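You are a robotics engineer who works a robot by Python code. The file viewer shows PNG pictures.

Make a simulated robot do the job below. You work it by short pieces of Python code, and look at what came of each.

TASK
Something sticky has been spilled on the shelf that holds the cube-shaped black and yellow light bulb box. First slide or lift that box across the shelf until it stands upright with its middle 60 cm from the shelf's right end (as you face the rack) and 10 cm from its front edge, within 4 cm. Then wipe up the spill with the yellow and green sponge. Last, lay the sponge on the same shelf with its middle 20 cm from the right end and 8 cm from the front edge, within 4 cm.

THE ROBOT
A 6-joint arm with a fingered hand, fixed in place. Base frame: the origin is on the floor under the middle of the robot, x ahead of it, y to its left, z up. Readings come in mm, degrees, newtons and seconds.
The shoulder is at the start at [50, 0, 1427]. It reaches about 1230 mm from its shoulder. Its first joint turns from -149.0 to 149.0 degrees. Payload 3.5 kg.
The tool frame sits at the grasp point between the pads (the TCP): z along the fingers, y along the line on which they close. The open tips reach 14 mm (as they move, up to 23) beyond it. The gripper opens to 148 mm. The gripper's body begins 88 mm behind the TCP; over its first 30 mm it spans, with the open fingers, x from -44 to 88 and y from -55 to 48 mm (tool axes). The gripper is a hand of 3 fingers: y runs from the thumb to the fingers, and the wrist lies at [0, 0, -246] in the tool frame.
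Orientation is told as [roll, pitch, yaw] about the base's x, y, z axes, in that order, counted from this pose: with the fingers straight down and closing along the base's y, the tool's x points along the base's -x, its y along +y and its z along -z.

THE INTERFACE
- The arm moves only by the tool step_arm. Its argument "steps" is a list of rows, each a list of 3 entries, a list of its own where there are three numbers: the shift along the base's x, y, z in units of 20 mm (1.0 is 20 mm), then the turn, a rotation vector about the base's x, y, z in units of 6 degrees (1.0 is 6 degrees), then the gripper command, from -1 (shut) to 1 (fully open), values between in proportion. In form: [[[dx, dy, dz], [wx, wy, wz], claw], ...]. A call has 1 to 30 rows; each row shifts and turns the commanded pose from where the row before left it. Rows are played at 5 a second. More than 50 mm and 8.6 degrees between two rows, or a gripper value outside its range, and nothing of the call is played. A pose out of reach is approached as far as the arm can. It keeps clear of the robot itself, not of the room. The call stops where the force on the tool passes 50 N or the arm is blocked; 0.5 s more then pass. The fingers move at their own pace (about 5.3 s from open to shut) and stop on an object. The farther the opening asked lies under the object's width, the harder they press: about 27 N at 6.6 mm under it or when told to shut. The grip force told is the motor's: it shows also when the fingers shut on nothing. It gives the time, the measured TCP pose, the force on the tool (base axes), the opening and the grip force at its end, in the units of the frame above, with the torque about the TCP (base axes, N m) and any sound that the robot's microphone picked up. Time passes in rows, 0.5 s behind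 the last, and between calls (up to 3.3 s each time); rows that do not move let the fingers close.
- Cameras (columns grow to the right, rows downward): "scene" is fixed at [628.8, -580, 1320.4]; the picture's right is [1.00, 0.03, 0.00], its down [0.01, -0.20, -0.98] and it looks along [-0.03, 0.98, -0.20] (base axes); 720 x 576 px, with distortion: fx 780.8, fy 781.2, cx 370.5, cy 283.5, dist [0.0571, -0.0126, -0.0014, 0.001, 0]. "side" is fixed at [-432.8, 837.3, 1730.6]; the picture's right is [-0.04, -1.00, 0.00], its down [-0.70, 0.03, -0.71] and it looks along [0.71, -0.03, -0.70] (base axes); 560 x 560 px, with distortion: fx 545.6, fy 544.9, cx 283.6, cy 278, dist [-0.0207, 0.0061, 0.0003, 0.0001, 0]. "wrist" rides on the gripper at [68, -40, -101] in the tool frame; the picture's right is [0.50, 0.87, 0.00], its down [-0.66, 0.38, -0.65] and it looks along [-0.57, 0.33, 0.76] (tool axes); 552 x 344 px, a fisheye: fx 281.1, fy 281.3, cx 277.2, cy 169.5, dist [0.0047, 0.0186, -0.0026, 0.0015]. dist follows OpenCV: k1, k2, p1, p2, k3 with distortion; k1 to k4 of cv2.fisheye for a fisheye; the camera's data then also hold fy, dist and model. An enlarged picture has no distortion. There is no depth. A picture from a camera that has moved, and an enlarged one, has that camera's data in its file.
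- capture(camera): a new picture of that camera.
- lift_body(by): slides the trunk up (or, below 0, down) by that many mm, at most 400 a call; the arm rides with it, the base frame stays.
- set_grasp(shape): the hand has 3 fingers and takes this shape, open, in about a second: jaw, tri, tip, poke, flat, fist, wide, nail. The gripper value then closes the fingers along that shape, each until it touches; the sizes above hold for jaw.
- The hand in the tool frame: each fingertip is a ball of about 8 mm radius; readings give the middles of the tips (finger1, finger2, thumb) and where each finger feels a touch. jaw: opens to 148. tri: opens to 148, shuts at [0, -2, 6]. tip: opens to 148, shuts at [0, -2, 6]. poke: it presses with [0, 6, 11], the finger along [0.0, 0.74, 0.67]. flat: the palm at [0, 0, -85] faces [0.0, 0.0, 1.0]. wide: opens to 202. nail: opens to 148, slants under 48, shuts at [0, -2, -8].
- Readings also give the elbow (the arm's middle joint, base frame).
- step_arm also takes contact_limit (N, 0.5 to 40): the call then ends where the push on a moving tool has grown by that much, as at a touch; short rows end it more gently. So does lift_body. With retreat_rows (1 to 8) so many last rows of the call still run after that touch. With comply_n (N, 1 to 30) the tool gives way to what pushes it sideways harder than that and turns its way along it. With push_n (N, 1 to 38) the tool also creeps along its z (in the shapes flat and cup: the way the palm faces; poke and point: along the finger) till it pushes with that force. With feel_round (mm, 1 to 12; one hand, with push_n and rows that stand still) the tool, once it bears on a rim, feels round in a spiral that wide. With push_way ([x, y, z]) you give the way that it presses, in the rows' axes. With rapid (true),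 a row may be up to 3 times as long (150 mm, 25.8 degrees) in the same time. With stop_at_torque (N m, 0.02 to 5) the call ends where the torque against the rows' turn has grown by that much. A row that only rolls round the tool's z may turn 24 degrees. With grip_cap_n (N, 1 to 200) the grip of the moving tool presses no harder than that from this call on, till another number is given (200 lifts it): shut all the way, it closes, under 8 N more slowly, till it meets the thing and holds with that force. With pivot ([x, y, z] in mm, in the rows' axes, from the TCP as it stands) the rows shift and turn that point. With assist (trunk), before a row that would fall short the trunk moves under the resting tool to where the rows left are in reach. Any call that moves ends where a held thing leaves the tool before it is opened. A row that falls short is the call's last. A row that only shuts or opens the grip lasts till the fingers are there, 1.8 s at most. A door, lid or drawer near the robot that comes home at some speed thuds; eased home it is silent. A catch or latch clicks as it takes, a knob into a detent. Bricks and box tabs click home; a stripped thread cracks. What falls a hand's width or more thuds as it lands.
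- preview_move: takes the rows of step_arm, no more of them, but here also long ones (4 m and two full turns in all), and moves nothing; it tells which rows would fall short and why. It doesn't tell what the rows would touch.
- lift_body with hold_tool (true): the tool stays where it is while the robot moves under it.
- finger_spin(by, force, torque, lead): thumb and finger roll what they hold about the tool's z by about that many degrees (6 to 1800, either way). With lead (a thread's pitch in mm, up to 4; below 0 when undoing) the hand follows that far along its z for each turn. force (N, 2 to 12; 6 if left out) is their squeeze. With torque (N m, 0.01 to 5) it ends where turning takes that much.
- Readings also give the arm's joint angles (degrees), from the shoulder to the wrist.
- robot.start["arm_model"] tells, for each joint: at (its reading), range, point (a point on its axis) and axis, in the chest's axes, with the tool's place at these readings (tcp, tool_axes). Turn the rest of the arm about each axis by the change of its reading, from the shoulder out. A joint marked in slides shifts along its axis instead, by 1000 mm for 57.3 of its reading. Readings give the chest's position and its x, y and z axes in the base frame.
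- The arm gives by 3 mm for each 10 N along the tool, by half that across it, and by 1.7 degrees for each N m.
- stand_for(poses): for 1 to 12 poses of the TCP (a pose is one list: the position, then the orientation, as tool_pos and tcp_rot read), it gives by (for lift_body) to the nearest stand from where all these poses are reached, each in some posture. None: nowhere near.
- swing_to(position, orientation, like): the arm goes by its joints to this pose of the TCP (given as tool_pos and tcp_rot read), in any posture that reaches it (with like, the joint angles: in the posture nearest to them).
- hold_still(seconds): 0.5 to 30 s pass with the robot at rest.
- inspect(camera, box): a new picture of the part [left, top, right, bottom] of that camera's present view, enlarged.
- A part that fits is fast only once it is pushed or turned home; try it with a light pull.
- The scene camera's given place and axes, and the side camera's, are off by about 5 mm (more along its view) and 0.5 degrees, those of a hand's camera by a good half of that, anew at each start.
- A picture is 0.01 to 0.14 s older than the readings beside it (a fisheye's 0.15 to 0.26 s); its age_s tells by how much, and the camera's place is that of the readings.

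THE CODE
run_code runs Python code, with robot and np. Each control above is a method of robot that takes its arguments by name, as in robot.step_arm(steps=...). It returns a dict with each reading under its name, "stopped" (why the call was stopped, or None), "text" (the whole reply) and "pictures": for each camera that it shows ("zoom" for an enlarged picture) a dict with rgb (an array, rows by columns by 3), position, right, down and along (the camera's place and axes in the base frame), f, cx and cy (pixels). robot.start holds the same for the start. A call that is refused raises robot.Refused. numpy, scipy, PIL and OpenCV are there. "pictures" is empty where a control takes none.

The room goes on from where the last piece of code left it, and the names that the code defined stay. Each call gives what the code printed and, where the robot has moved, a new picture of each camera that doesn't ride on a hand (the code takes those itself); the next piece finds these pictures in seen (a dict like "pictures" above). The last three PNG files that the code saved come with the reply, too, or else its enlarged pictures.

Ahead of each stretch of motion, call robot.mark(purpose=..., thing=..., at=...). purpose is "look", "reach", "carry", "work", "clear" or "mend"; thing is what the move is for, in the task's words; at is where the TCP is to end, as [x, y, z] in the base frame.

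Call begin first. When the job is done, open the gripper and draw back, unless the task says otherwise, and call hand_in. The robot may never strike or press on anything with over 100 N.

Request:
begin()

```text
The code runs in /workdir/runs/start0.
time: 0.0
tool_pos: [443.8, 330.6, 1181.4]
tcp_rot: [0.0, -0.1, 0.0]
contact_force: [-0.7, 0.1, 0.4]
ft_torque: [0.03, 0.01, -0.03]
finger_gap: 147.9
grip_force: 0.1
shape: jaw
fingertips: [[71.0, 41.3, 6.4], [-70.6, 41.0, 5.9], [0.0, -82.6, 5.7]]
joint angles: [-39.9, 0.0, 2.1, 2.1, 0.0, -90.0, -50.1]
elbow: [366.5, 267.2, 1426.3]
trunk travel left (down, up): [-942.0, 28.0]
chest position: [0.6, 0.0, 1426.5]
chest axes: [[1.0, 0.0, 0.0], [0.0, 1.0, -0.0001], [0.0, 0.0001, 1.0]]
at 0 s; pictures: scene, side
```

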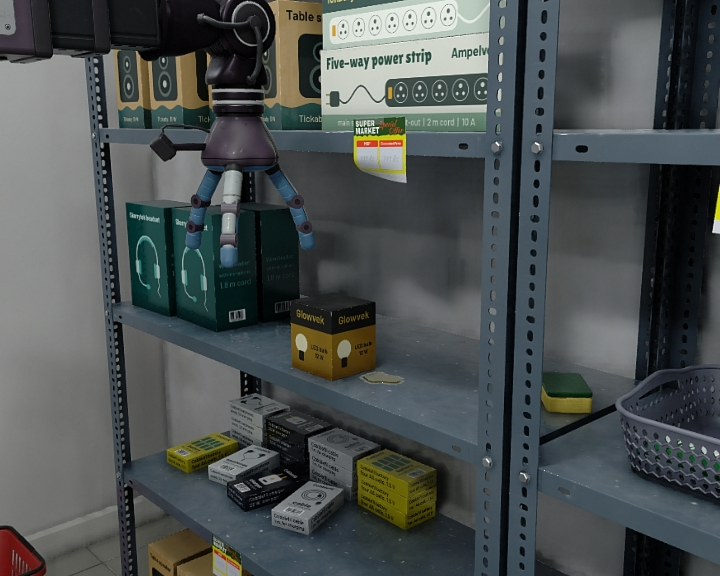

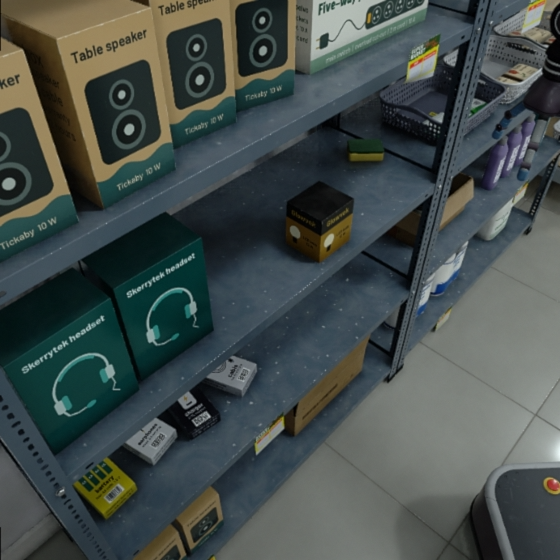

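```python
import numpy as np, json
from PIL import Image
s=robot.start
for k,v in s.items():
    if k!='pictures': print(k, v)
for k,p in s['pictures'].items():
    print(k,{a:(b if a!='rgb' else b.shape) for a,b in p.items()})
w=robot.capture(camera='wrist')
p=w['pictures']['wrist']; print({a:(b if a!='rgb' else b.shape) for a,b in p.items()})
Image.fromarray(p['rgb']).resize((1104,688),Image.LANCZOS).save('w.png')
Image.fromarray(s['pictures']['scene']['rgb']).resize((1440,1152),Image.LANCZOS).save('sc.png')
Image.fromarray(s['pictures']['side']['rgb']).resize((1120,1120),Image.LANCZOS).save('sd.png')
```

```text
stopped None
text time: 0.0
tool_pos: [443.8, 330.6, 1181.4]
tcp_rot: [0.0, -0.1, 0.0]
contact_force: [-0.7, 0.1, 0.4]
ft_torque: [0.03, 0.01, -0.03]
finger_gap: 147.9
grip_force: 0.1
shape: jaw
fingertips: [[71.0, 41.3, 6.4], [-70.6, 41.0, 5.9], [0.0, -82.6, 5.7]]
joint angles: [-39.9, 0.0, 2.1, 2.1, 0.0, -90.0, -50.1]
elbow: [366.5, 267.2, 1426.3]
trunk travel left (down, up): [-942.0, 28.0]
chest position: [0.6, 0.0, 1426.5]
chest axes: [[1.0, 0.0, 0.0], [0.0, 1.0, -0.0001], [0.0, 0.0001, 1.0]]
time 0.0
tool_pos [443.8, 330.6, 1181.4]
tcp_rot [0.0, -0.1, 0.0]
contact_force [-0.7, 0.1, 0.4]
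ft_torque [0.03, 0.01, -0.03]
finger_gap 147.9
grip_force 0.1
shape jaw
fingertips [[71.0, 41.3, 6.4], [-70.6, 41.0, 5.9], [0.0, -82.6, 5.7]]
joint angles [-39.9, 0.0, 2.1, 2.1, 0.0, -90.0, -50.1]
elbow [366.5, 267.2, 1426.3]
trunk travel left (down, up) [-942.0, 28.0]
chest position [0.6, 0.0, 1426.5]
chest axes [[1.0, 0.0, 0.0], [0.0, 1.0, -0.0001], [0.0, 0.0001, 1.0]]
arm_model {'at': [-39.95, 0.0, 2.12, 2.12, 0.0, -90.0, -50.05], 'range': [[-147.0, 147.0], [0.0, 0.0], [0.0, 16.0], [0.0, 16.0], [-164.0, 164.0], [-115.0, 115.0], [-172.0, 172.0]], 'point': [[50.1, -0.1, -109.9], [50.1, -0.1, 0.1], [323.8, 229.1, 0.1], [367.5, 265.7, 0.1], [367.5, 265.7, 0.1], [444.2, 329.9, 0.1], [444.2, 329.9, -64.9]], 'axis': [[0.0, 0.0001, -1.0], [0.0, 0.0, 0.0], [0.7666, 0.6421, 0.0], [0.7666, 0.6421, 0.0], [0.7666, 0.6421, 0.0], [0.6421, -0.7666, -0.0001], [0.0, 0.0, -1.0]], 'slides': [False, False, True, True, False, False, False], 'tcp': [444.2, 329.9, -245.6], 'tool_axes': [[-1.0, 0.0, 0.0], [0.0, 1.0, 0.0], [0.0, 0.0, -1.0]]}
scene {'position': array([ 628.8, -580. , 1320.4]), 'right': array([0.9994, 0.0347, 0.    ]), 'down': array([ 0.0069, -0.2   , -0.9798]), 'along': array([-0.034 ,  0.9792, -0.2001]), 'f': 780.8, 'cx': 370.5, 'cy': 283.5, 'fy': 781.2, 'dist': array([ 0.0571, -0.0126, -0.0014,  0.001 ,  0.    ]), 'model': 'radial', 'age_s': 0.089, 'rgb': (576, 720, 3)}
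wrist {'position': array([ 376. ,  289.5, 1284.3]), 'right': array([-5.00e-01,  8.66e-01, -1.00e-04]), 'down': array([0.6552, 0.3782, 0.654 ]), 'along': array([ 0.5665,  0.327 , -0.7565]), 'f': 281.1, 'cx': 277.2, 'cy': 169.5, 'fy': 281.3, 'dist': array([ 0.0047,  0.0186, -0.0026,  0.0015]), 'model': 'fisheye', 'age_s': 0.184, 'rgb': (344, 552, 3)}
side {'position': array([-432.8,  837.3, 1730.6]), 'right': array([-0.0401, -0.9992,  0.    ]), 'down': array([-0.7019,  0.0282, -0.7117]), 'along': array([ 0.7111, -0.0285, -0.7025]), 'f': 545.6, 'cx': 283.6, 'cy': 278.0, 'fy': 544.9, 'dist': array([-0.0207,  0.0061,  0.0003,  0.0001,  0.    ]), 'model': 'radial', 'age_s': 0.107, 'rgb': (560, 560, 3)}
{'position': array([ 376. ,  289.5, 1284.3]), 'right': array([-5.00e-01,  8.66e-01, -1.00e-04]), 'down': array([0.6552, 0.3782, 0.654 ]), 'along': array([ 0.5665,  0.327 , -0.7565]), 'f': 281.1, 'cx': 277.2, 'cy': 169.5, 'fy': 281.3, 'dist': array([ 0.0047,  0.0186, -0.0026,  0.0015]), 'model': 'fisheye', 'age_s': 0.184, 'rgb': (344, 552, 3)}
at 0 s; pictures: w.png, sc.png, sd.png
```

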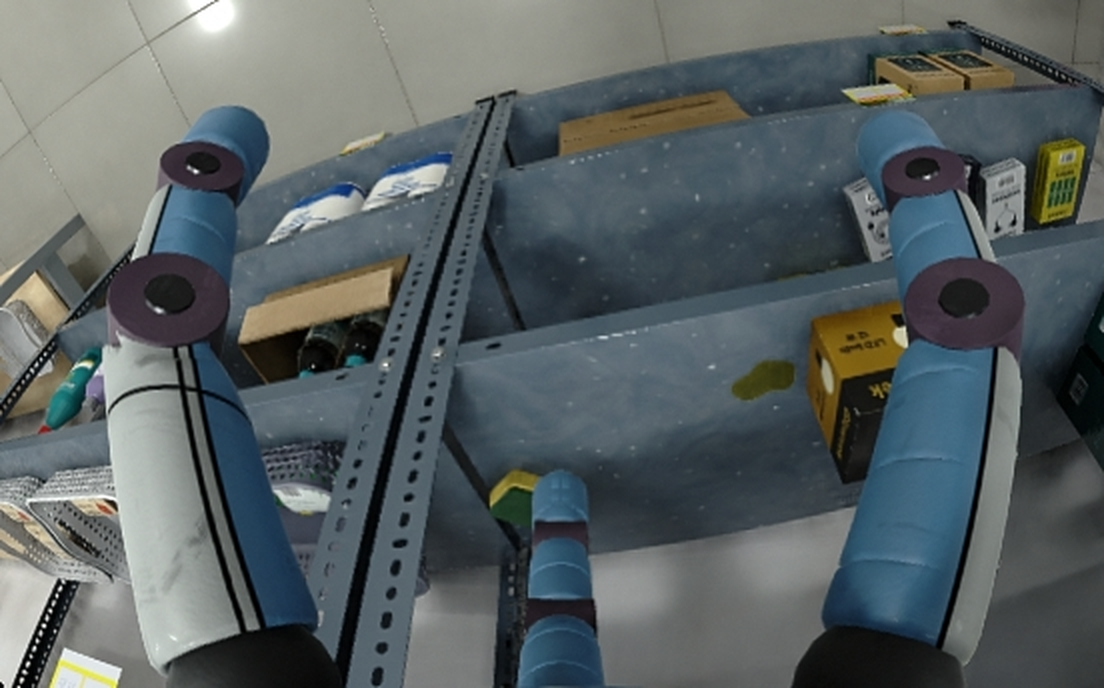

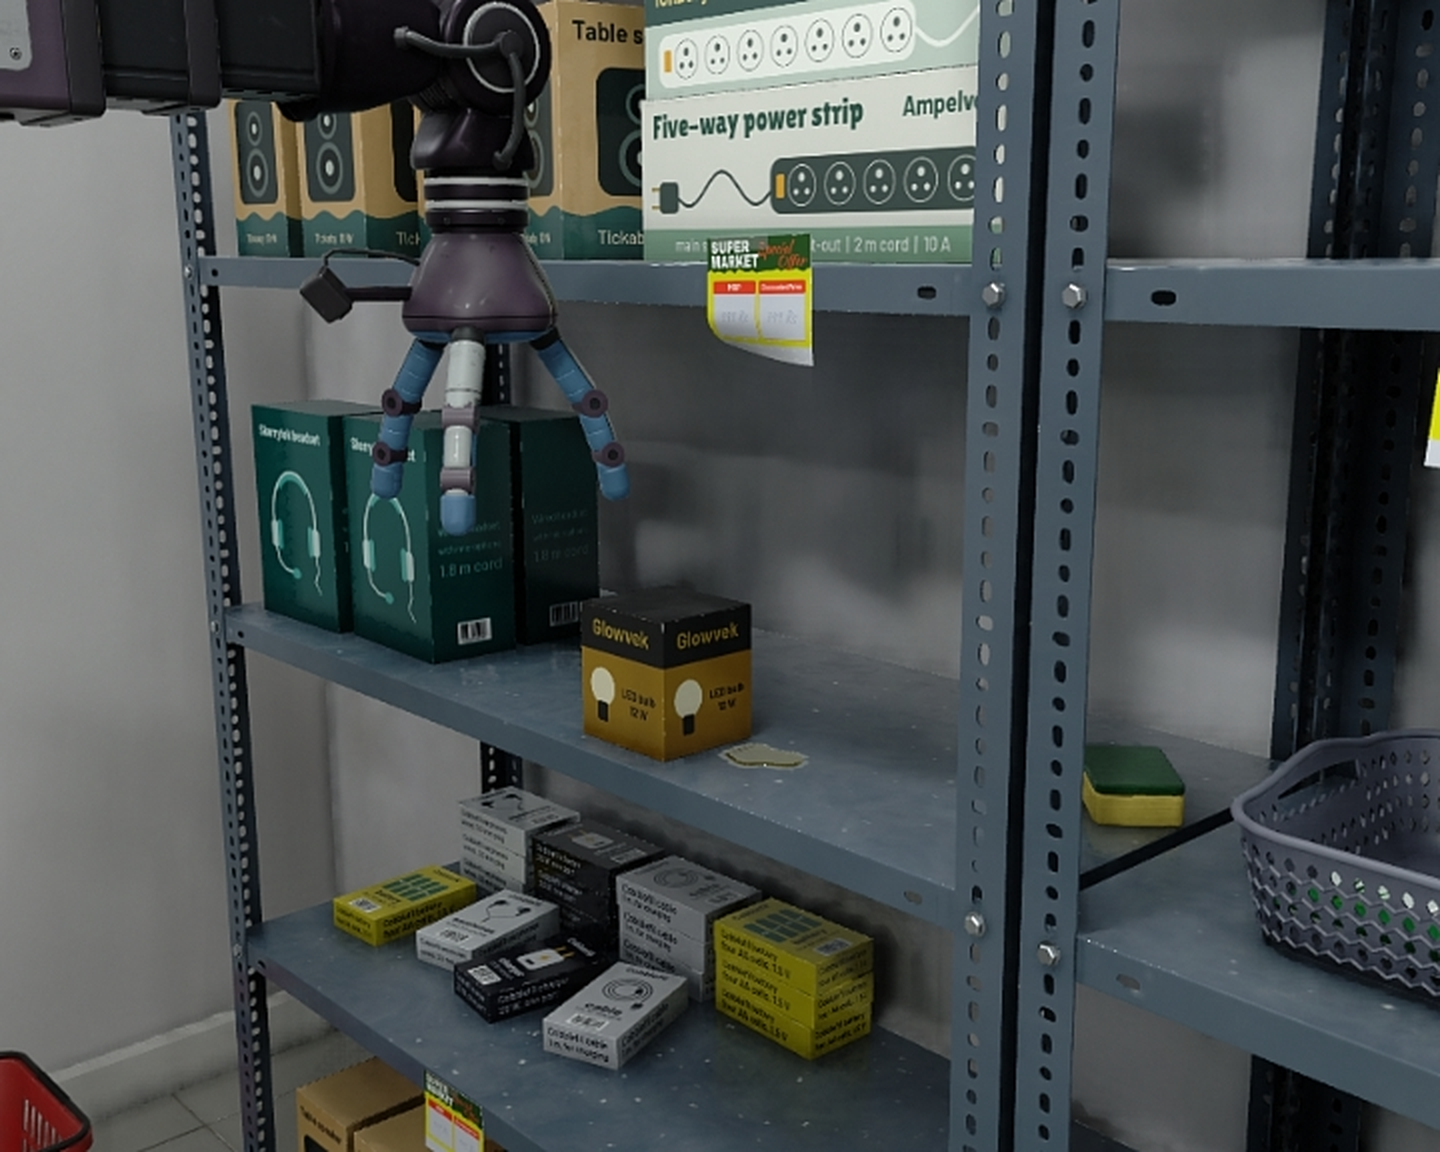

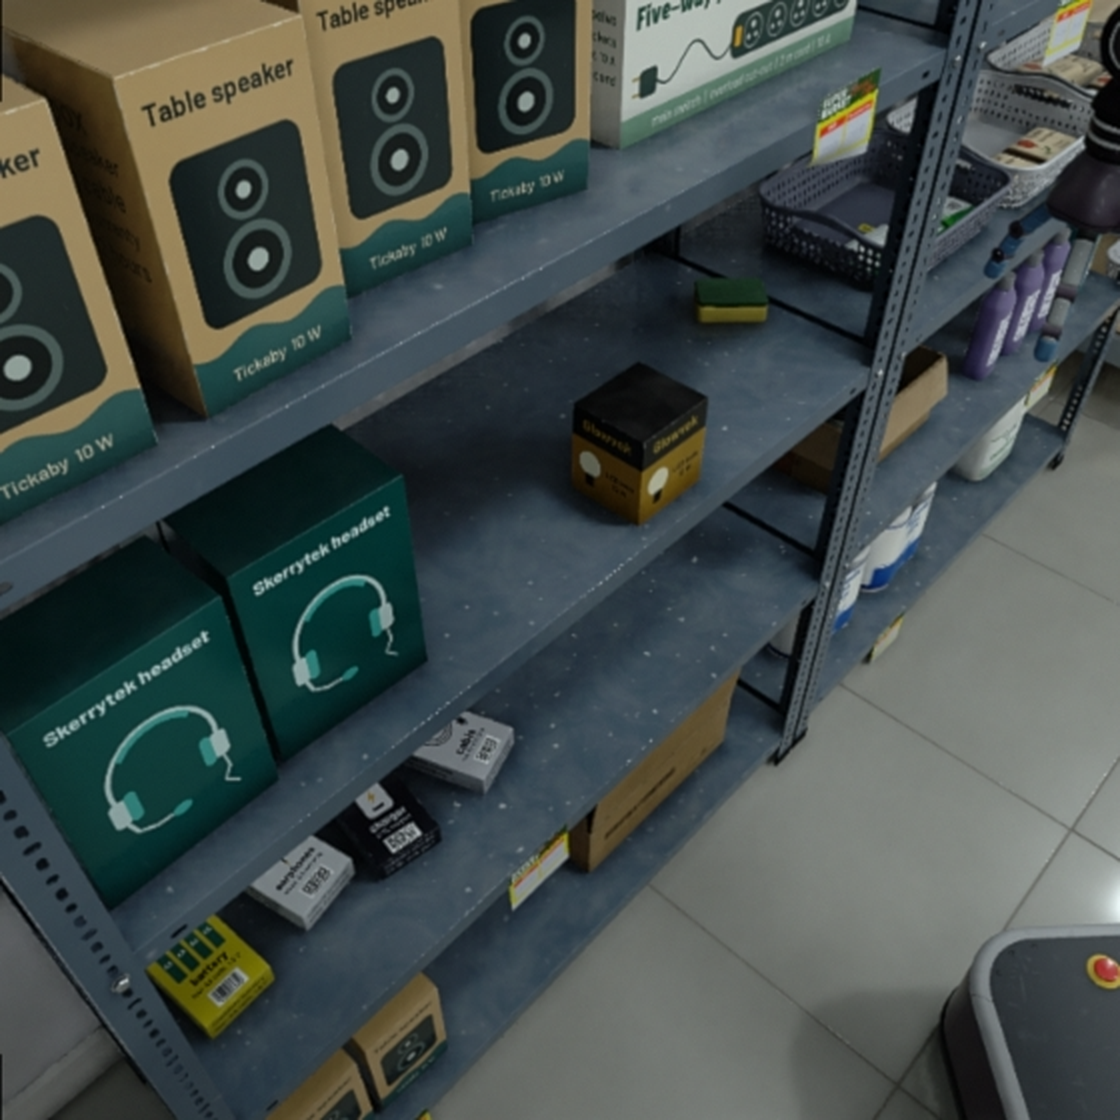

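```python
import cv2
P0=dict(s['pictures'])
def ray(p,uv):
    K=np.array([[p['f'],0,p['cx']],[0,p.get('fy',p['f']),p['cy']],[0,0,1.]])
    pts=np.array(uv,float).reshape(1,1,2)
    d=p.get('dist',None)
    if d is None or len(d)==0: n=[(uv[0]-K[0,2])/K[0,0],(uv[1]-K[1,2])/K[1,1]]
    elif p.get('model')=='fisheye': n=cv2.fisheye.undistortPoints(pts,K,np.array(d,float)).ravel()
    else: n=cv2.undistortPoints(pts,K,np.array(d,float)).ravel()
    v=n[0]*np.array(p['right'])+n[1]*np.array(p['down'])+np.array(p['along'])
    return np.array(p['position'],float), v/np.linalg.norm(v)
def proj(p,X):
    X=np.atleast_2d(np.array(X,float))-p['position']
    c=np.stack([X@p['right'],X@p['down'],X@p['along']],1)
    K=np.array([[p['f'],0,p['cx']],[0,p.get('fy',p['f']),p['cy']],[0,0,1.]])
    d=p.get('dist',None)
    if d is None or len(d)==0: d=np.zeros(5)
    if p.get('model')=='fisheye': uv=cv2.fisheye.projectPoints(c.reshape(-1,1,3),np.zeros(3),np.zeros(3),K,np.array(d,float))[0]
    else: uv=cv2.projectPoints(c,np.zeros(3),np.zeros(3),K,np.array(d,float))[0]
    return uv.reshape(-1,2)
def tri(*obs):
    A=np.zeros((3,3));b=np.zeros(3);rs=[]
    for p,uv in obs:
        o,d=ray(p,uv);M=np.eye(3)-np.outer(d,d);A+=M;b+=M@o;rs.append((o,M))
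    X=np.linalg.solve(A,b)
    return X,[round(float(np.linalg.norm(M@(X-o))),1) for o,M in rs]
def onz(p,uv,z):
    o,d=ray(p,uv);return o+d*(z-o[2])/d[2]
Z={}
def zoom(name,cam,box):
    r=robot.inspect(camera=cam,box=box);p=r['pictures']['zoom'];Z[name]=p
    Image.fromarray(p['rgb']).save(name+'.png');print(name,{a:(b if a!='rgb' else b.shape) for a,b in p.items()});return p
np.set_printoptions(precision=1,suppress=True)
zoom('sc_box','scene',[275,275,425,395])
zoom('sd_box','side',[270,170,370,270])
zoom('w_box','wrist',[340,130,470,260])
```

```text
sc_box {'position': array([ 628.8, -580. , 1320.4]), 'right': array([1., 0., 0.]), 'down': array([ 0. , -0.2, -1. ]), 'along': array([-0. ,  1. , -0.2]), 'f': 3750.0, 'cx': 458.5, 'cy': 41.9, 'age_s': 0.089, 'rgb': (579, 720, 3)}
sd_box {'position': array([-432.8,  837.3, 1730.6]), 'right': array([-0., -1.,  0.]), 'down': array([-0.7,  0. , -0.7]), 'along': array([ 0.7, -0. , -0.7]), 'f': 3046.7, 'cx': 76.3, 'cy': 604.8, 'age_s': 0.107, 'rgb': (560, 560, 3)}
w_box {'position': array([ 376. ,  289.5, 1284.3]), 'right': array([-0.5,  0.9, -0. ]), 'down': array([0.7, 0.4, 0.7]), 'along': array([ 0.6,  0.3, -0.8]), 'f': 893.3, 'cx': -203.6, 'cy': 173.5, 'age_s': 0.184, 'rgb': (552, 552, 3)}
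at 0 s; pictures: sc_box.png, sd_box.png, w_box.png
```

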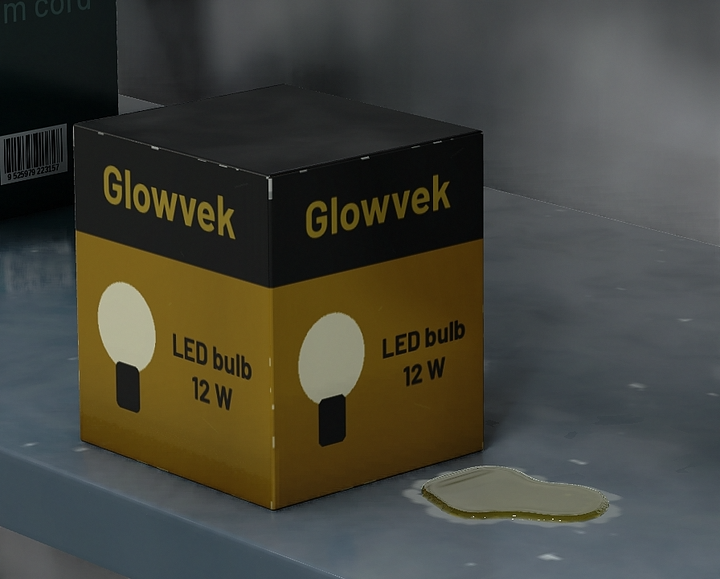

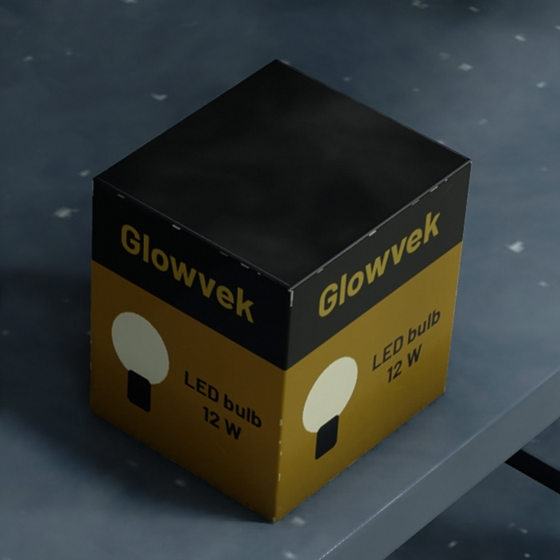

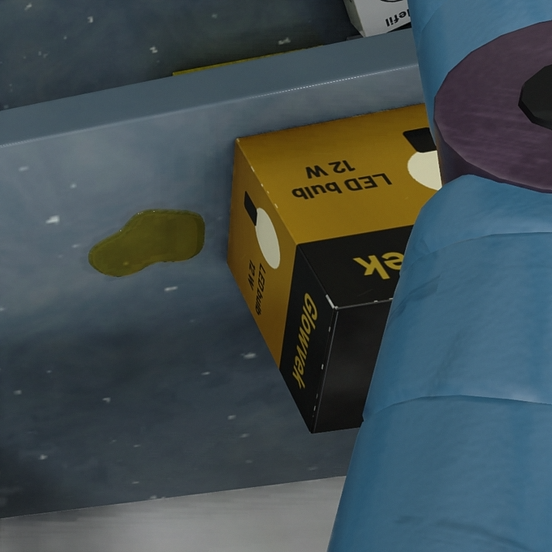

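```python
a,b,c=Z['sc_box'],Z['sd_box'],Z['w_box']
B={}
B['FLt']=tri((a,(75,124)),(b,(290,290)))
B['FLb']=tri((a,(81,440)),(b,(275,522)))
B['FRt']=tri((a,(270,177)),(b,(471,160)),(c,(337,308)))
B['FRb']=tri((a,(274,509)),(b,(444,394)),(c,(236,138)))
B['BRt']=tri((a,(482,131)),(b,(276,60)),(c,(312,433)))
B['BRb']=tri((a,(482,450)),(c,(228,260)))
B['BLt']=tri((a,(281,85)),(b,(94,179)))
for k,v in B.items(): print(k,v)
zoom('sc_sp','scene',[520,345,640,445])
zoom('sd_sp','side',[320,105,410,195])
zoom('w_sp','wrist',[210,200,310,300])
```

```text
FLt (array([ 446.1,  723.1, 1022.9]), [0.3, 0.3])
FLb (array([446.1, 723.2, 905.2]), [0.1, 0.1])
FRt (array([ 521. ,  647.1, 1023.8]), [1.9, 1.1, 2.2])
FRb (array([520.8, 647.1, 905.1]), [2.0, 0.7, 2.1])
BRt (array([ 591.1,  716.6, 1024.3]), [1.5, 0.9, 1.8])
BRb (array([591.2, 721.3, 902.7]), [1.3, 1.3])
BLt (array([ 514.9,  792.4, 1023.5]), [0.6, 0.6])
sc_sp {'position': array([ 628.8, -580. , 1320.4]), 'right': array([1., 0., 0.]), 'down': array([ 0. , -0.2, -1. ]), 'along': array([-0. ,  1. , -0.2]), 'f': 4532.5, 'cx': -848.0, 'cy': -355.1, 'age_s': 0.089, 'rgb': (579, 720, 3)}
sd_sp {'position': array([-432.8,  837.3, 1730.6]), 'right': array([-0., -1.,  0.]), 'down': array([-0.7,  0. , -0.7]), 'along': array([ 0.7, -0. , -0.7]), 'f': 3368.8, 'cx': -223.9, 'cy': 1073.2, 'age_s': 0.107, 'rgb': (560, 560, 3)}
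w_sp {'position': array([ 376. ,  289.5, 1284.3]), 'right': array([-0.5,  0.9, -0. ]), 'down': array([0.7, 0.4, 0.7]), 'along': array([ 0.6,  0.3, -0.8]), 'f': 1377.5, 'cx': 369.6, 'cy': -150.4, 'age_s': 0.184, 'rgb': (552, 552, 3)}
at 0 s; pictures: sc_sp.png, sd_sp.png, w_sp.png
```

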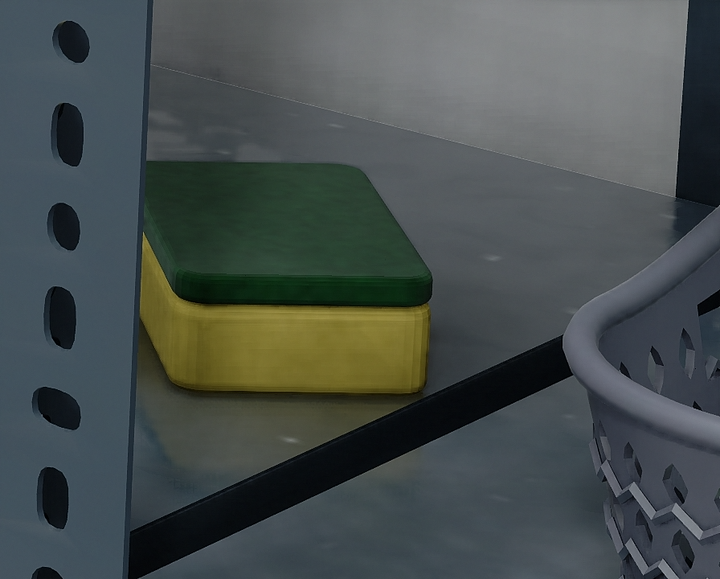

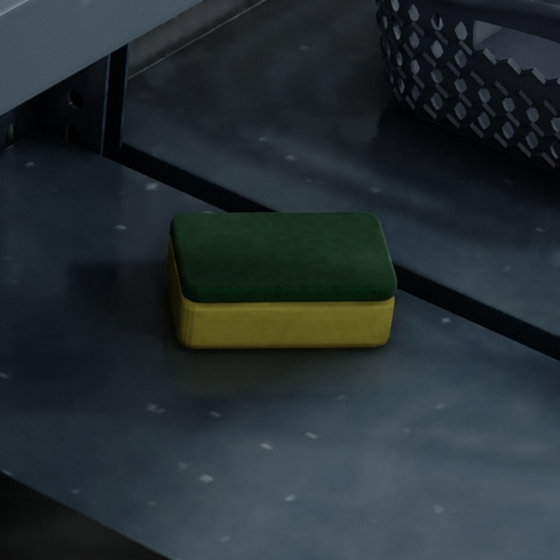

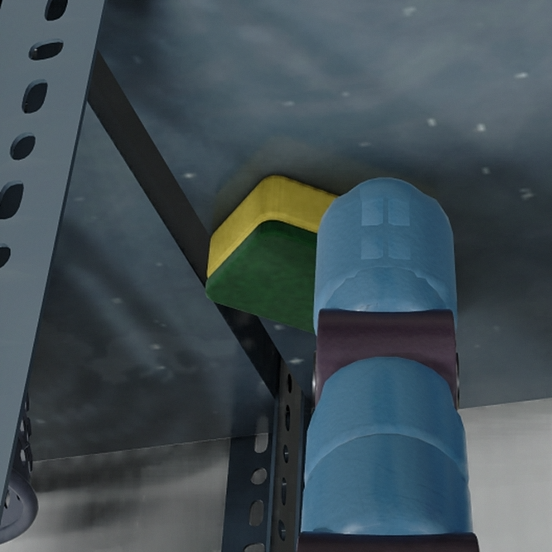

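```python
zoom('sc_R','scene',[400,380,640,520])
zoom('sd_R','side',[370,130,480,240])
zoom('w_R','wrist',[180,140,320,280])
a,b,c=Z['sc_sp'],Z['sd_sp'],Z['w_sp']
print(tri((a,(178,274)),(b,(400,290)),(c,(268,222))))
print(tri((a,(435,277)),(b,(378,212)),(c,(203,296))))
print(tri((a,(358,165)),(b,(170,213))))
print(tri((a,(176,392)),(b,(390,348)),(c,(270,171))))
```

```text
sc_R {'position': array([ 628.8, -580. , 1320.4]), 'right': array([1., 0., 0.]), 'down': array([ 0. , -0.2, -1. ]), 'along': array([-0. ,  1. , -0.2]), 'f': 2362.0, 'cx': -88.7, 'cy': -212.0, 'age_s': 0.089, 'rgb': (579, 720, 3)}
sd_R {'position': array([-432.8,  837.3, 1730.6]), 'right': array([-0., -1.,  0.]), 'down': array([-0.7,  0. , -0.7]), 'along': array([ 0.7, -0. , -0.7]), 'f': 2758.3, 'cx': -437.3, 'cy': 752.4, 'age_s': 0.107, 'rgb': (560, 560, 3)}
w_R {'position': array([ 376. ,  289.5, 1284.3]), 'right': array([-0.5,  0.9, -0. ]), 'down': array([0.7, 0.4, 0.7]), 'along': array([ 0.6,  0.3, -0.8]), 'f': 1019.3, 'cx': 387.0, 'cy': 111.7, 'age_s': 0.184, 'rgb': (552, 552, 3)}
(array([848.1, 511.2, 936.3]), [1.7, 0.9, 2.5])
(array([912.3, 510.5, 937.5]), [0.8, 0.6, 1.3])
(array([914.8, 605. , 937.4]), [0.7, 0.7])
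(array([849.8, 511.5, 906.2]), [0.5, 0.7, 1.1])
at 0 s; pictures: sc_R.png, sd_R.png, w_R.png
```

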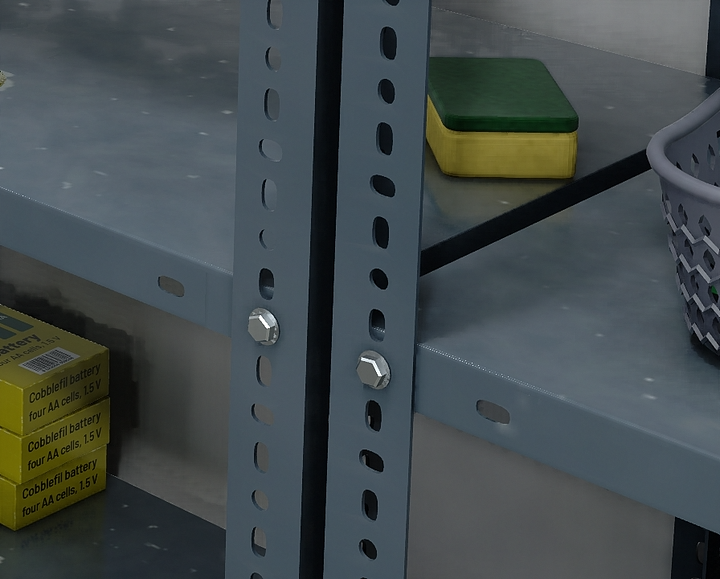

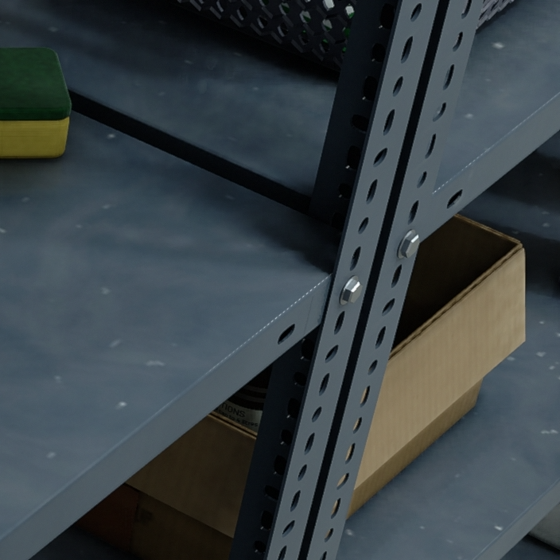

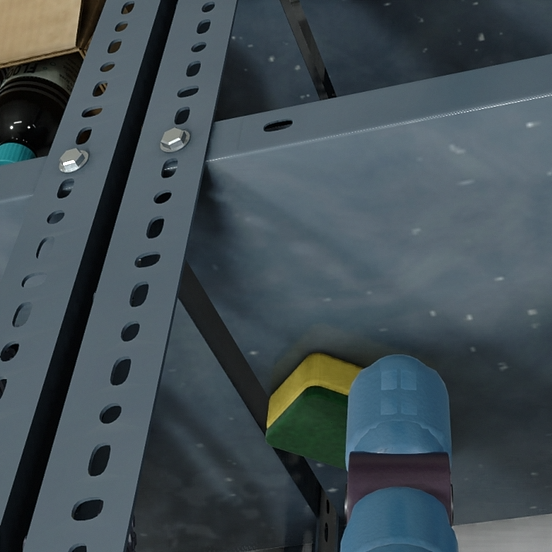

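```python
a,b,c=Z['sc_R'],Z['sd_R'],Z['w_R']
ZS=905
print('bolt',tri((a,(261,327)),(b,(352,290)),(c,(175,138))))
print('edge/post',tri((a,(232,273)),(b,(331,277)),(c,(208,160))))
for p,uvs in [(a,[(0,188),(232,273)]),(b,[(331,277),(200,378),(0,535)]),(c,[(208,160),(380,128),(551,96)])]:
    print('front',[onz(p,u,ZS) for u in uvs])
for p,uvs in [(a,[(422,251),(645,150)]),(b,[(72,112),(310,220)]),(c,[(189,264),(266,392)])]:
    print('right',[onz(p,u,ZS) for u in uvs])
print('left front',onz(P0['scene'],(113.5,305),ZS),onz(P0['side'],(65,476),ZS), tri((P0['scene'],(107.5,313)),(P0['side'],(60.5,492))))
def ortho(p,z,xr=(0,1100),yr=(200,1300),res=1.0):
    xs=np.arange(xr[0],xr[1],res);ys=np.arange(yr[1],yr[0],-res)
    X,Y=np.meshgrid(xs,ys);P=np.stack([X.ravel(),Y.ravel(),np.full(X.size,z)],1)
    uv=proj(p,P).astype(np.float32).reshape(X.shape+(2,))
    return cv2.remap(p['rgb'],uv[...,0],uv[...,1],cv2.INTER_CUBIC)
Image.fromarray(ortho(P0['side'],ZS)).save('o1.png')
Image.fromarray(ortho(P0['wrist'],ZS)).save('o2.png')
Image.fromarray(ortho(P0['scene'],ZS)).save('o3.png')
```

```text
bolt (array([746.3, 375.3, 888.2]), [0.9, 1.6, 2.3])
edge/post (array([735.2, 392.3, 905.4]), [1.1, 1.5, 2.1])
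front [array([634.1, 494.3, 905. ]), array([735.5, 396. , 905. ])]
front [array([736. , 393.5, 905. ]), array([653.3, 478.7, 905. ]), array([538. , 595.7, 905. ])]
front [array([734.3, 390.3, 905. ]), array([671.1, 455.8, 905. ]), array([611.5, 517.4, 905. ])]
right [array([823.1, 423.6, 905. ]), array([957.9, 557.7, 905. ])]
right [array([899. , 499.9, 905. ]), array([788.1, 392.2, 905. ])]
right [array([814.5, 413.5, 905. ]), array([906.2, 505.4, 905. ])]
left front [ -31.9 1180.5  905. ] [ -28.9 1167.   905. ] (array([ -45.8, 1175.5,  886.6]), [0.6, 0.6])
at 0 s; pictures: o1.png, o2.png, o3.png
```

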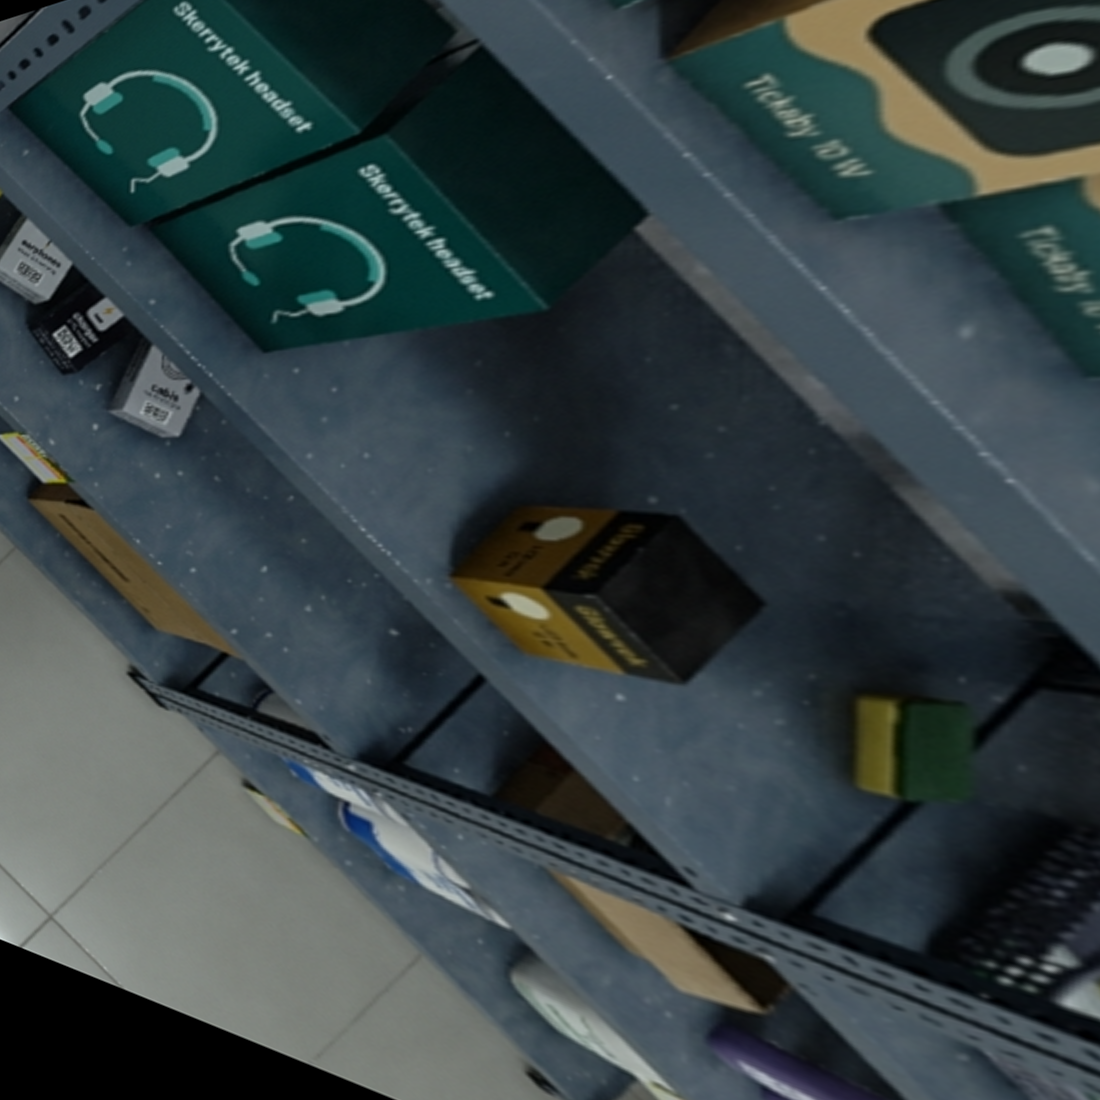

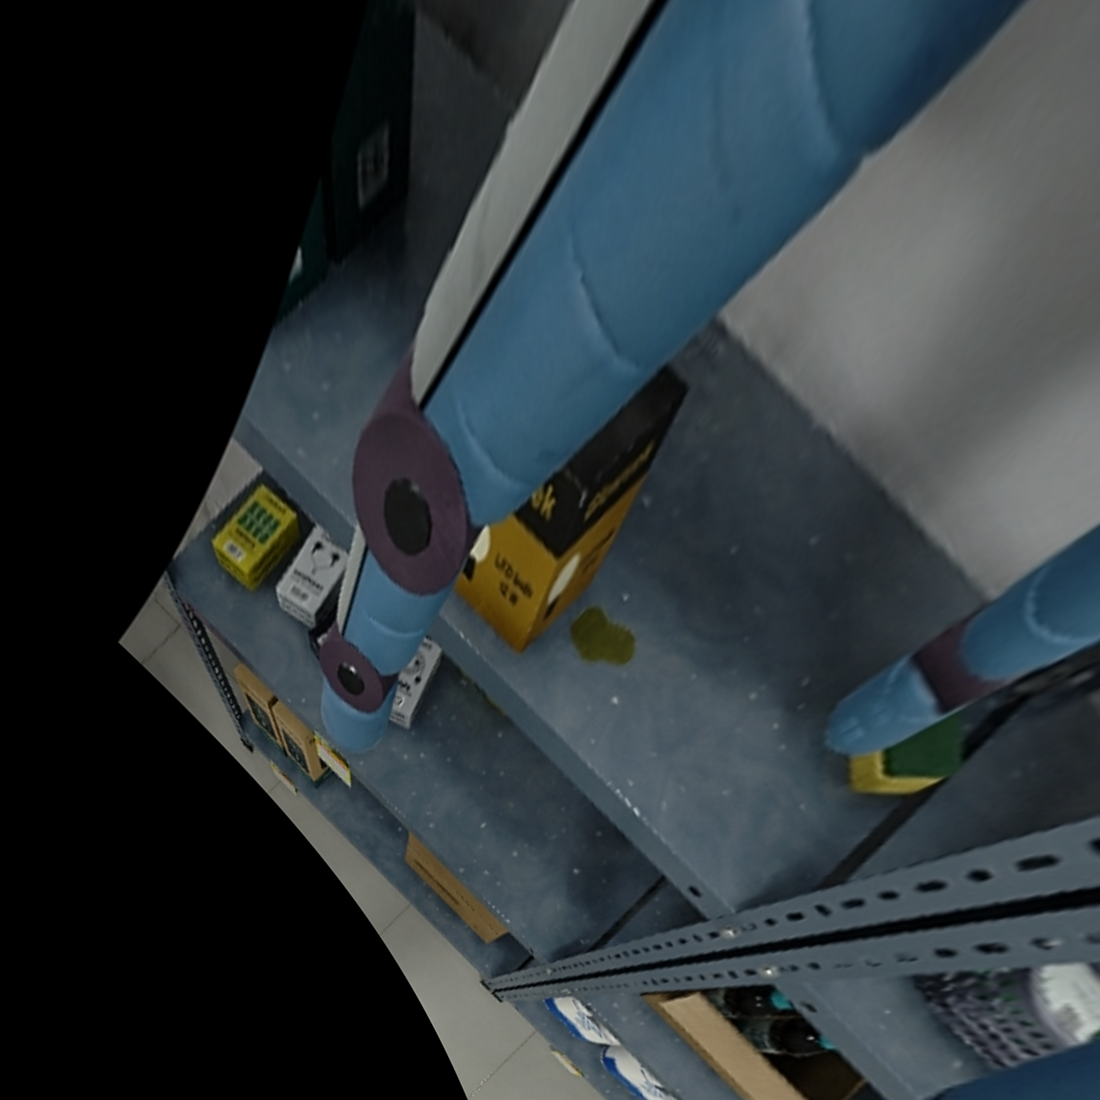

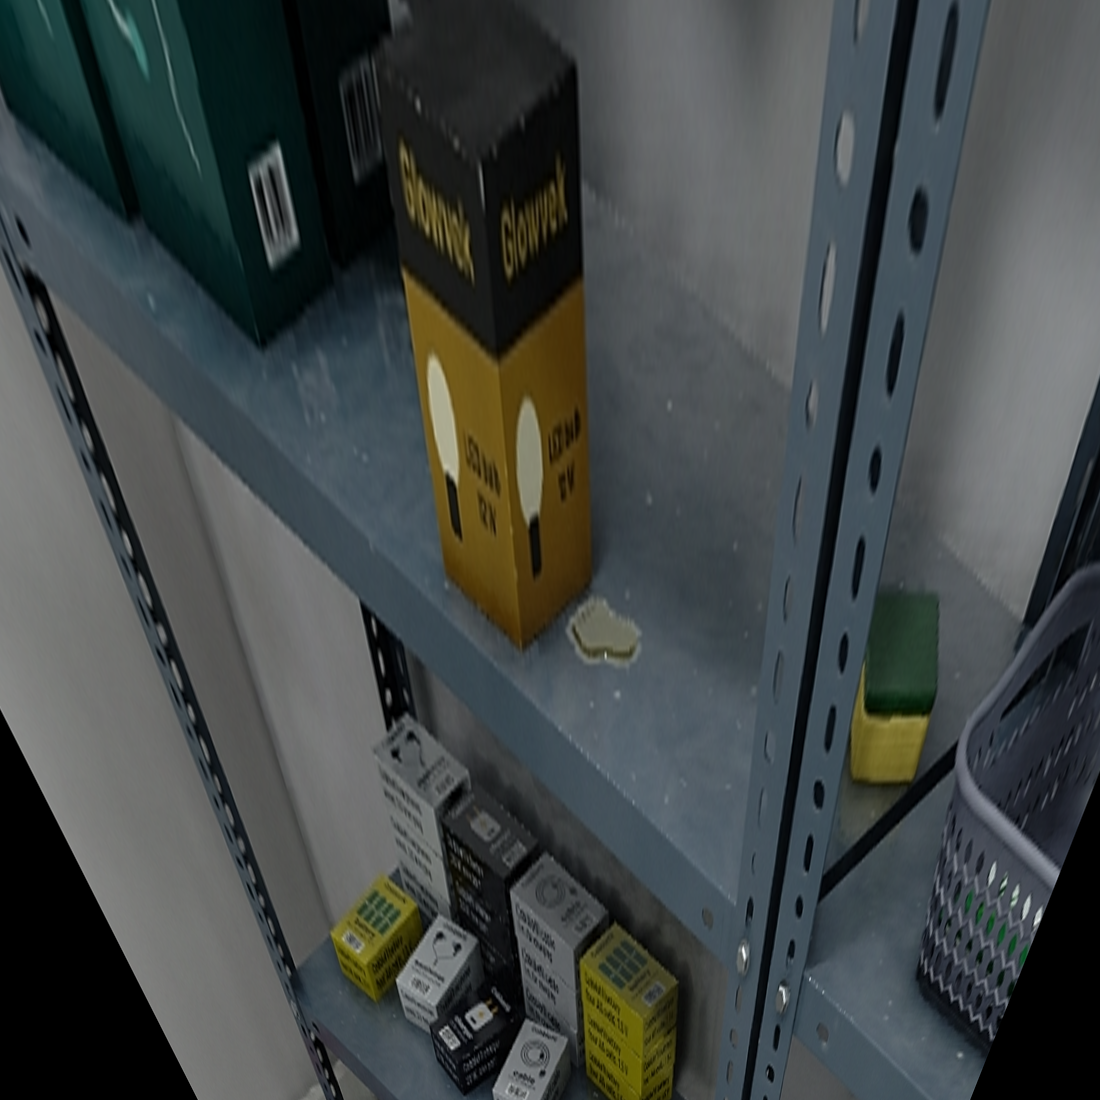

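```python
th=np.radians(44.7)
V=np.array([np.cos(th),np.sin(th),0]);U=np.array([-np.sin(th),np.cos(th),0]);O=np.array([763.0,362.6,0])
def S(X):
    X=np.array(X,float)-O;return np.array([X@U,X@V,X[2]])
def W(u,v,z): return O+u*U+v*V+np.array([0,0,z])
for k,v in B.items(): print(k,S(v[0]))
for X in [(848.1,511.2,936),(912.3,510.5,937),(914.8,605,937),(50,0,0),(443.8,330.6,1181)]: print(S(X))
print('spill',[S(onz(Z['w_box'],u,ZS)) for u in [(89,260),(100,272),(120,276),(160,262),(190,259),(204,245),(203,218),(180,211),(135,212),(120,230),(95,248)]])
print('headset',S(onz(P0['scene'],(217,331),ZS)),S(onz(P0['side'],(213.5,329.5),ZS)))
print('back',S((720,980,905)),S((980,710,905)))
zoom('sc_up','scene',[330,100,570,200])
zoom('sd_up','side',[380,0,500,110])
zoom('sc_arm','scene',[0,0,340,280])
```

```text
FLt [ 479.2   28.3 1022.9]
FLb [479.2  28.4 905.2]
FRt [ 372.4   28.1 1023.8]
FRb [372.6  28.  905.1]
BRt [ 372.6  126.8 1024.3]
BRb [375.8 130.2 902.7]
BLt [ 480.   125.9 1023.5]
[ 45.8 165.  936. ]
[  0.1 210.2 937. ]
[ 65.5 278.4 937. ]
[ 243.8 -761.9    0. ]
[ 201.8 -249.4 1181. ]
spill [array([292.6, 103.9, 905. ]), array([298.7, 116.6, 905. ]), array([310.6, 123.5, 905. ]), array([334.7, 116.8, 905. ]), array([352.4, 118.7, 905. ]), array([360.3, 108.2, 905. ]), array([358.9,  84.6, 905. ]), array([345.8,  75.3, 905. ]), array([320.4,  69.5, 905. ]), array([311.6,  82.3, 905. ]), array([296.6,  94.2, 905. ])]
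headset [775.  61. 905.] [766.5  56.8 905. ]
back [469.1 403.7 905. ] [ 94.3 398.6 905. ]
sc_up {'position': array([ 628.8, -580. , 1320.4]), 'right': array([1., 0., 0.]), 'down': array([ 0. , -0.2, -1. ]), 'along': array([-0. ,  1. , -0.2]), 'f': 2353.1, 'cx': 121.9, 'cy': 689.4, 'age_s': 0.089, 'rgb': (579, 720, 3)}
sd_up {'position': array([-432.8,  837.3, 1730.6]), 'right': array([-0., -1.,  0.]), 'down': array([-0.7,  0. , -0.7]), 'along': array([ 0.7, -0. , -0.7]), 'f': 2514.8, 'cx': -445.5, 'cy': 1315.6, 'age_s': 0.107, 'rgb': (560, 560, 3)}
sc_arm {'position': array([ 628.8, -580. , 1320.4]), 'right': array([1., 0., 0.]), 'down': array([ 0. , -0.2, -1. ]), 'along': array([-0. ,  1. , -0.2]), 'f': 1627.0, 'cx': 766.3, 'cy': 585.1, 'age_s': 0.089, 'rgb': (579, 720, 3)}
at 0 s; pictures: sc_up.png, sd_up.png, sc_arm.png
```

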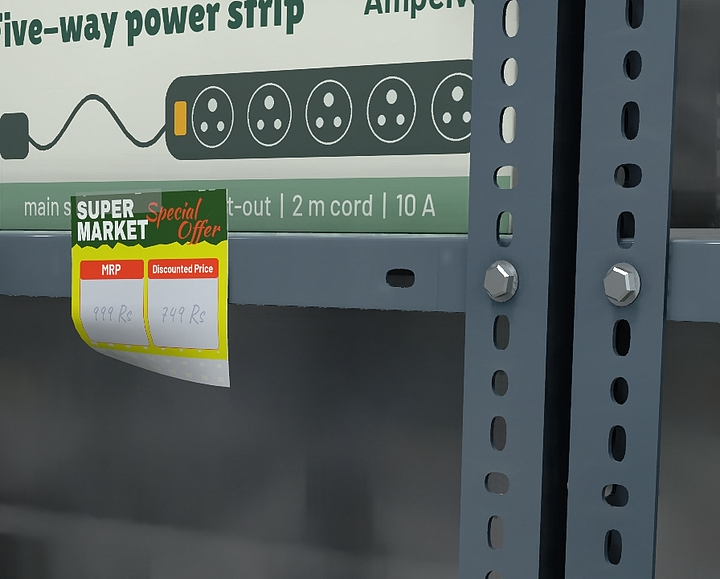

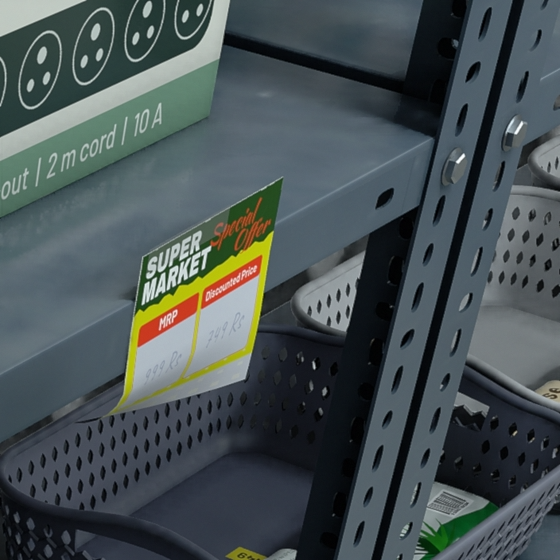

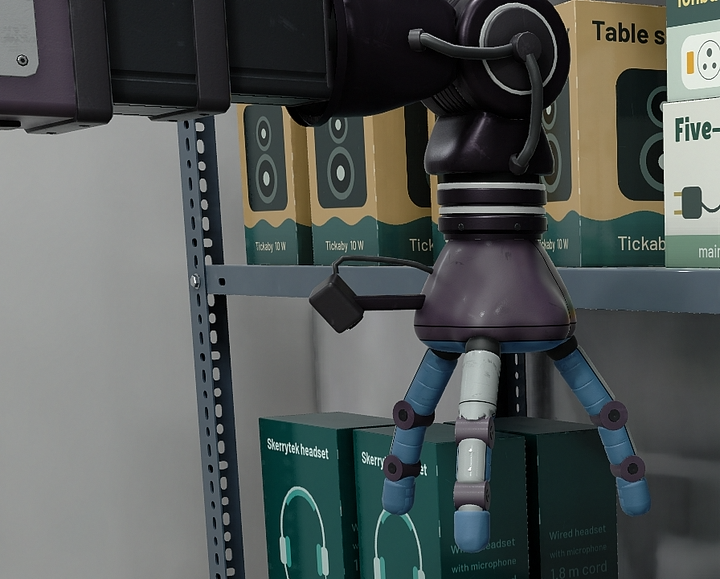

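```python
a,b=Z['sc_up'],Z['sd_up']
for n,u1,u2 in [('bolt',(500,281),(456,167)),('lip bottom at post',(464,312),(418,207)),('tag BR',(230,387),(247,378)),('tag TR',(227,190),(283,178)),('tag TL',(71,192),(142,257))]:
    X,e=tri((a,u1),(b,u2));print(n,S(X),e)
p=Z['sc_arm']
def ony(p,uv,y):
    o,d=ray(p,uv);return o+d*(y-o[1])/d[1]
print(proj(p,[[444.2,330,1427],[444,330,1181],[376,290,1283]]))
for n,u,y in [('cam l',(308,298),290),('cam b',(340,333),290),('cam t',(333,272),290),('palm l',(414,330),330),('palm r',(577,330),330),('wrist r',(570,45),330),('neck l',(426,165),330),('neck r',(553,165),330),('fore bot',(310,125),255),('tube bot',(200,118),190),('tube bot2',(50,133),130)]: print(n,ony(p,u,y))
print(robot.stand_for(poses=[[[600,666,925],[0,0,0]]])['text'])
```

```text
bolt [  19.9   -3.8 1292.7] [0.4, 0.4]
lip bottom at post [  41.1    0.3 1279.6] [0.3, 0.3]
tag BR [ 174.2    0.2 1242.2] [0.4, 0.4]
tag TR [ 177.3    0.4 1329.1] [0.6, 0.6]
tag TL [ 282.2    0.3 1327.9] [0.3, 0.3]
[[482.3  50.7]
 [497.1 503. ]
 [349.3 324.4]]
cam l [ 354.5  290.  1296.8]
cam b [ 370.8  290.  1278.4]
cam t [ 368.7  290.  1310.4]
palm l [ 400.6  330.  1278.2]
palm r [ 492.   330.  1278.4]
wrist r [ 491.7  330.  1429.8]
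neck l [ 411.2  330.  1367.4]
neck r [ 480.9  330.  1367.3]
fore bot [ 371.4  255.  1383. ]
tube bot [ 340.3  190.  1381.4]
tube bot2 [ 297.4  130.  1370.7]
Traceback (most recent call last):
  File "code7", line 9, in <module>
    print(robot.stand_for(poses=[[[600,666,925],[0,0,0]]])['text'])
          ~~~~~~~~~~~~~~~^^^^^^^^^^^^^^^^^^^^^^^^^^^^^^^^^
Refused: a pose must be a list of 6 entries
at 0 s; pictures: none, as the robot has not moved
```

```python
from scipy.spatial.transform import Rotation as Rot, Slerp
R0=np.diag([-1.,1,-1]);Zv=np.array([0,0,1.])
def R_of(rpy): return Rot.from_euler('xyz',rpy,degrees=True).as_matrix()@R0
def rpy_of(R): return Rot.from_matrix(R@R0.T).as_euler('xyz',degrees=True)
def rv(ax,deg): return Rot.from_rotvec(np.array(ax,float)/np.linalg.norm(ax)*np.radians(deg)).as_matrix()
def claw(gap): return float(np.clip(gap/74-1,-1,1))
def rows_from(poses,p0,Rr0):
    rows=[];p=np.array(p0,float);R=Rr0
    for q,Rq,g in poses:
        rows.append([[float(x) for x in (q-p)/20],[float(x) for x in Rot.from_matrix(Rq@R.T).as_rotvec(degrees=True)/6],float(g)]);p=q;R=Rq
    return rows
def ease(n):
    t=np.arange(1,n+1)/n;return 0.5-0.5*np.cos(np.pi*t)
def line(p0,Ra,p1,Rb,g,n,e=True):
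    sl=Slerp([0,1],Rot.from_matrix([Ra,Rb]));ts=ease(n) if e else np.arange(1,n+1)/n
    return [(np.array(p0)+(np.array(p1)-np.array(p0))*t,sl(min(t,1)).as_matrix(),g) for t in ts]
last=s
def cur(): return np.array(last['tool_pos'],float),R_of(last['tcp_rot'])
Rpush=rv(V,15)@rv(Zv,44.7)@R0
print(Rpush.T@U,Rpush.T@V,rpy_of(Rpush), Rpush[:,2]@U)
p,R=cur()
pre=W(322,-120,950)
rows=rows_from(line(p,R,pre,Rpush,claw(64),16),p,R)
print(robot.preview_move(steps=rows)['text'])
print(robot.stand_for(poses=[list(map(float,pre))+list(map(float,rpy_of(Rpush))),[881,549,930,0,-6,0]])['text'])
zoom('sc_bas','scene',[520,330,720,510])
zoom('sd_bas','side',[330,60,510,200])
```

```text
[0.  1.  0.3] [-1.  0.  0.] [15.   0.  44.7] 0.25881904510252074
would fall short: row 2, 3, 4, 5, 6, 7, 8, 9, 10, 11, 12, 13, 14, 15 (row 2: the arm can't take that pose from this posture; short by 10.0 mm and 1.0 degrees; no clear posture reaches the last pose from here; with assist the robot looks for a place from which the rows are in reach)
fingertips at the last pose, as now bent (base frame): [[372.0, 486.0, 955.0], [473.0, 586.0, 955.0], [506.0, 452.0, 923.0]]
by: None
sc_bas {'position': array([ 628.8, -580. , 1320.4]), 'right': array([1., 0., 0.]), 'down': array([ 0. , -0.2, -1. ]), 'along': array([-0. ,  1. , -0.2]), 'f': 2524.1, 'cx': -438.3, 'cy': -149.2, 'age_s': 0.089, 'rgb': (579, 720, 3)}
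sd_bas {'position': array([-432.8,  837.3, 1730.6]), 'right': array([-0., -1.,  0.]), 'down': array([-0.7,  0. , -0.7]), 'along': array([ 0.7, -0. , -0.7]), 'f': 1683.7, 'cx': -143.3, 'cy': 739.6, 'age_s': 0.107, 'rgb': (560, 560, 3)}
at 0 s; pictures: scene, side, sc_bas.png, sd_bas.png
```

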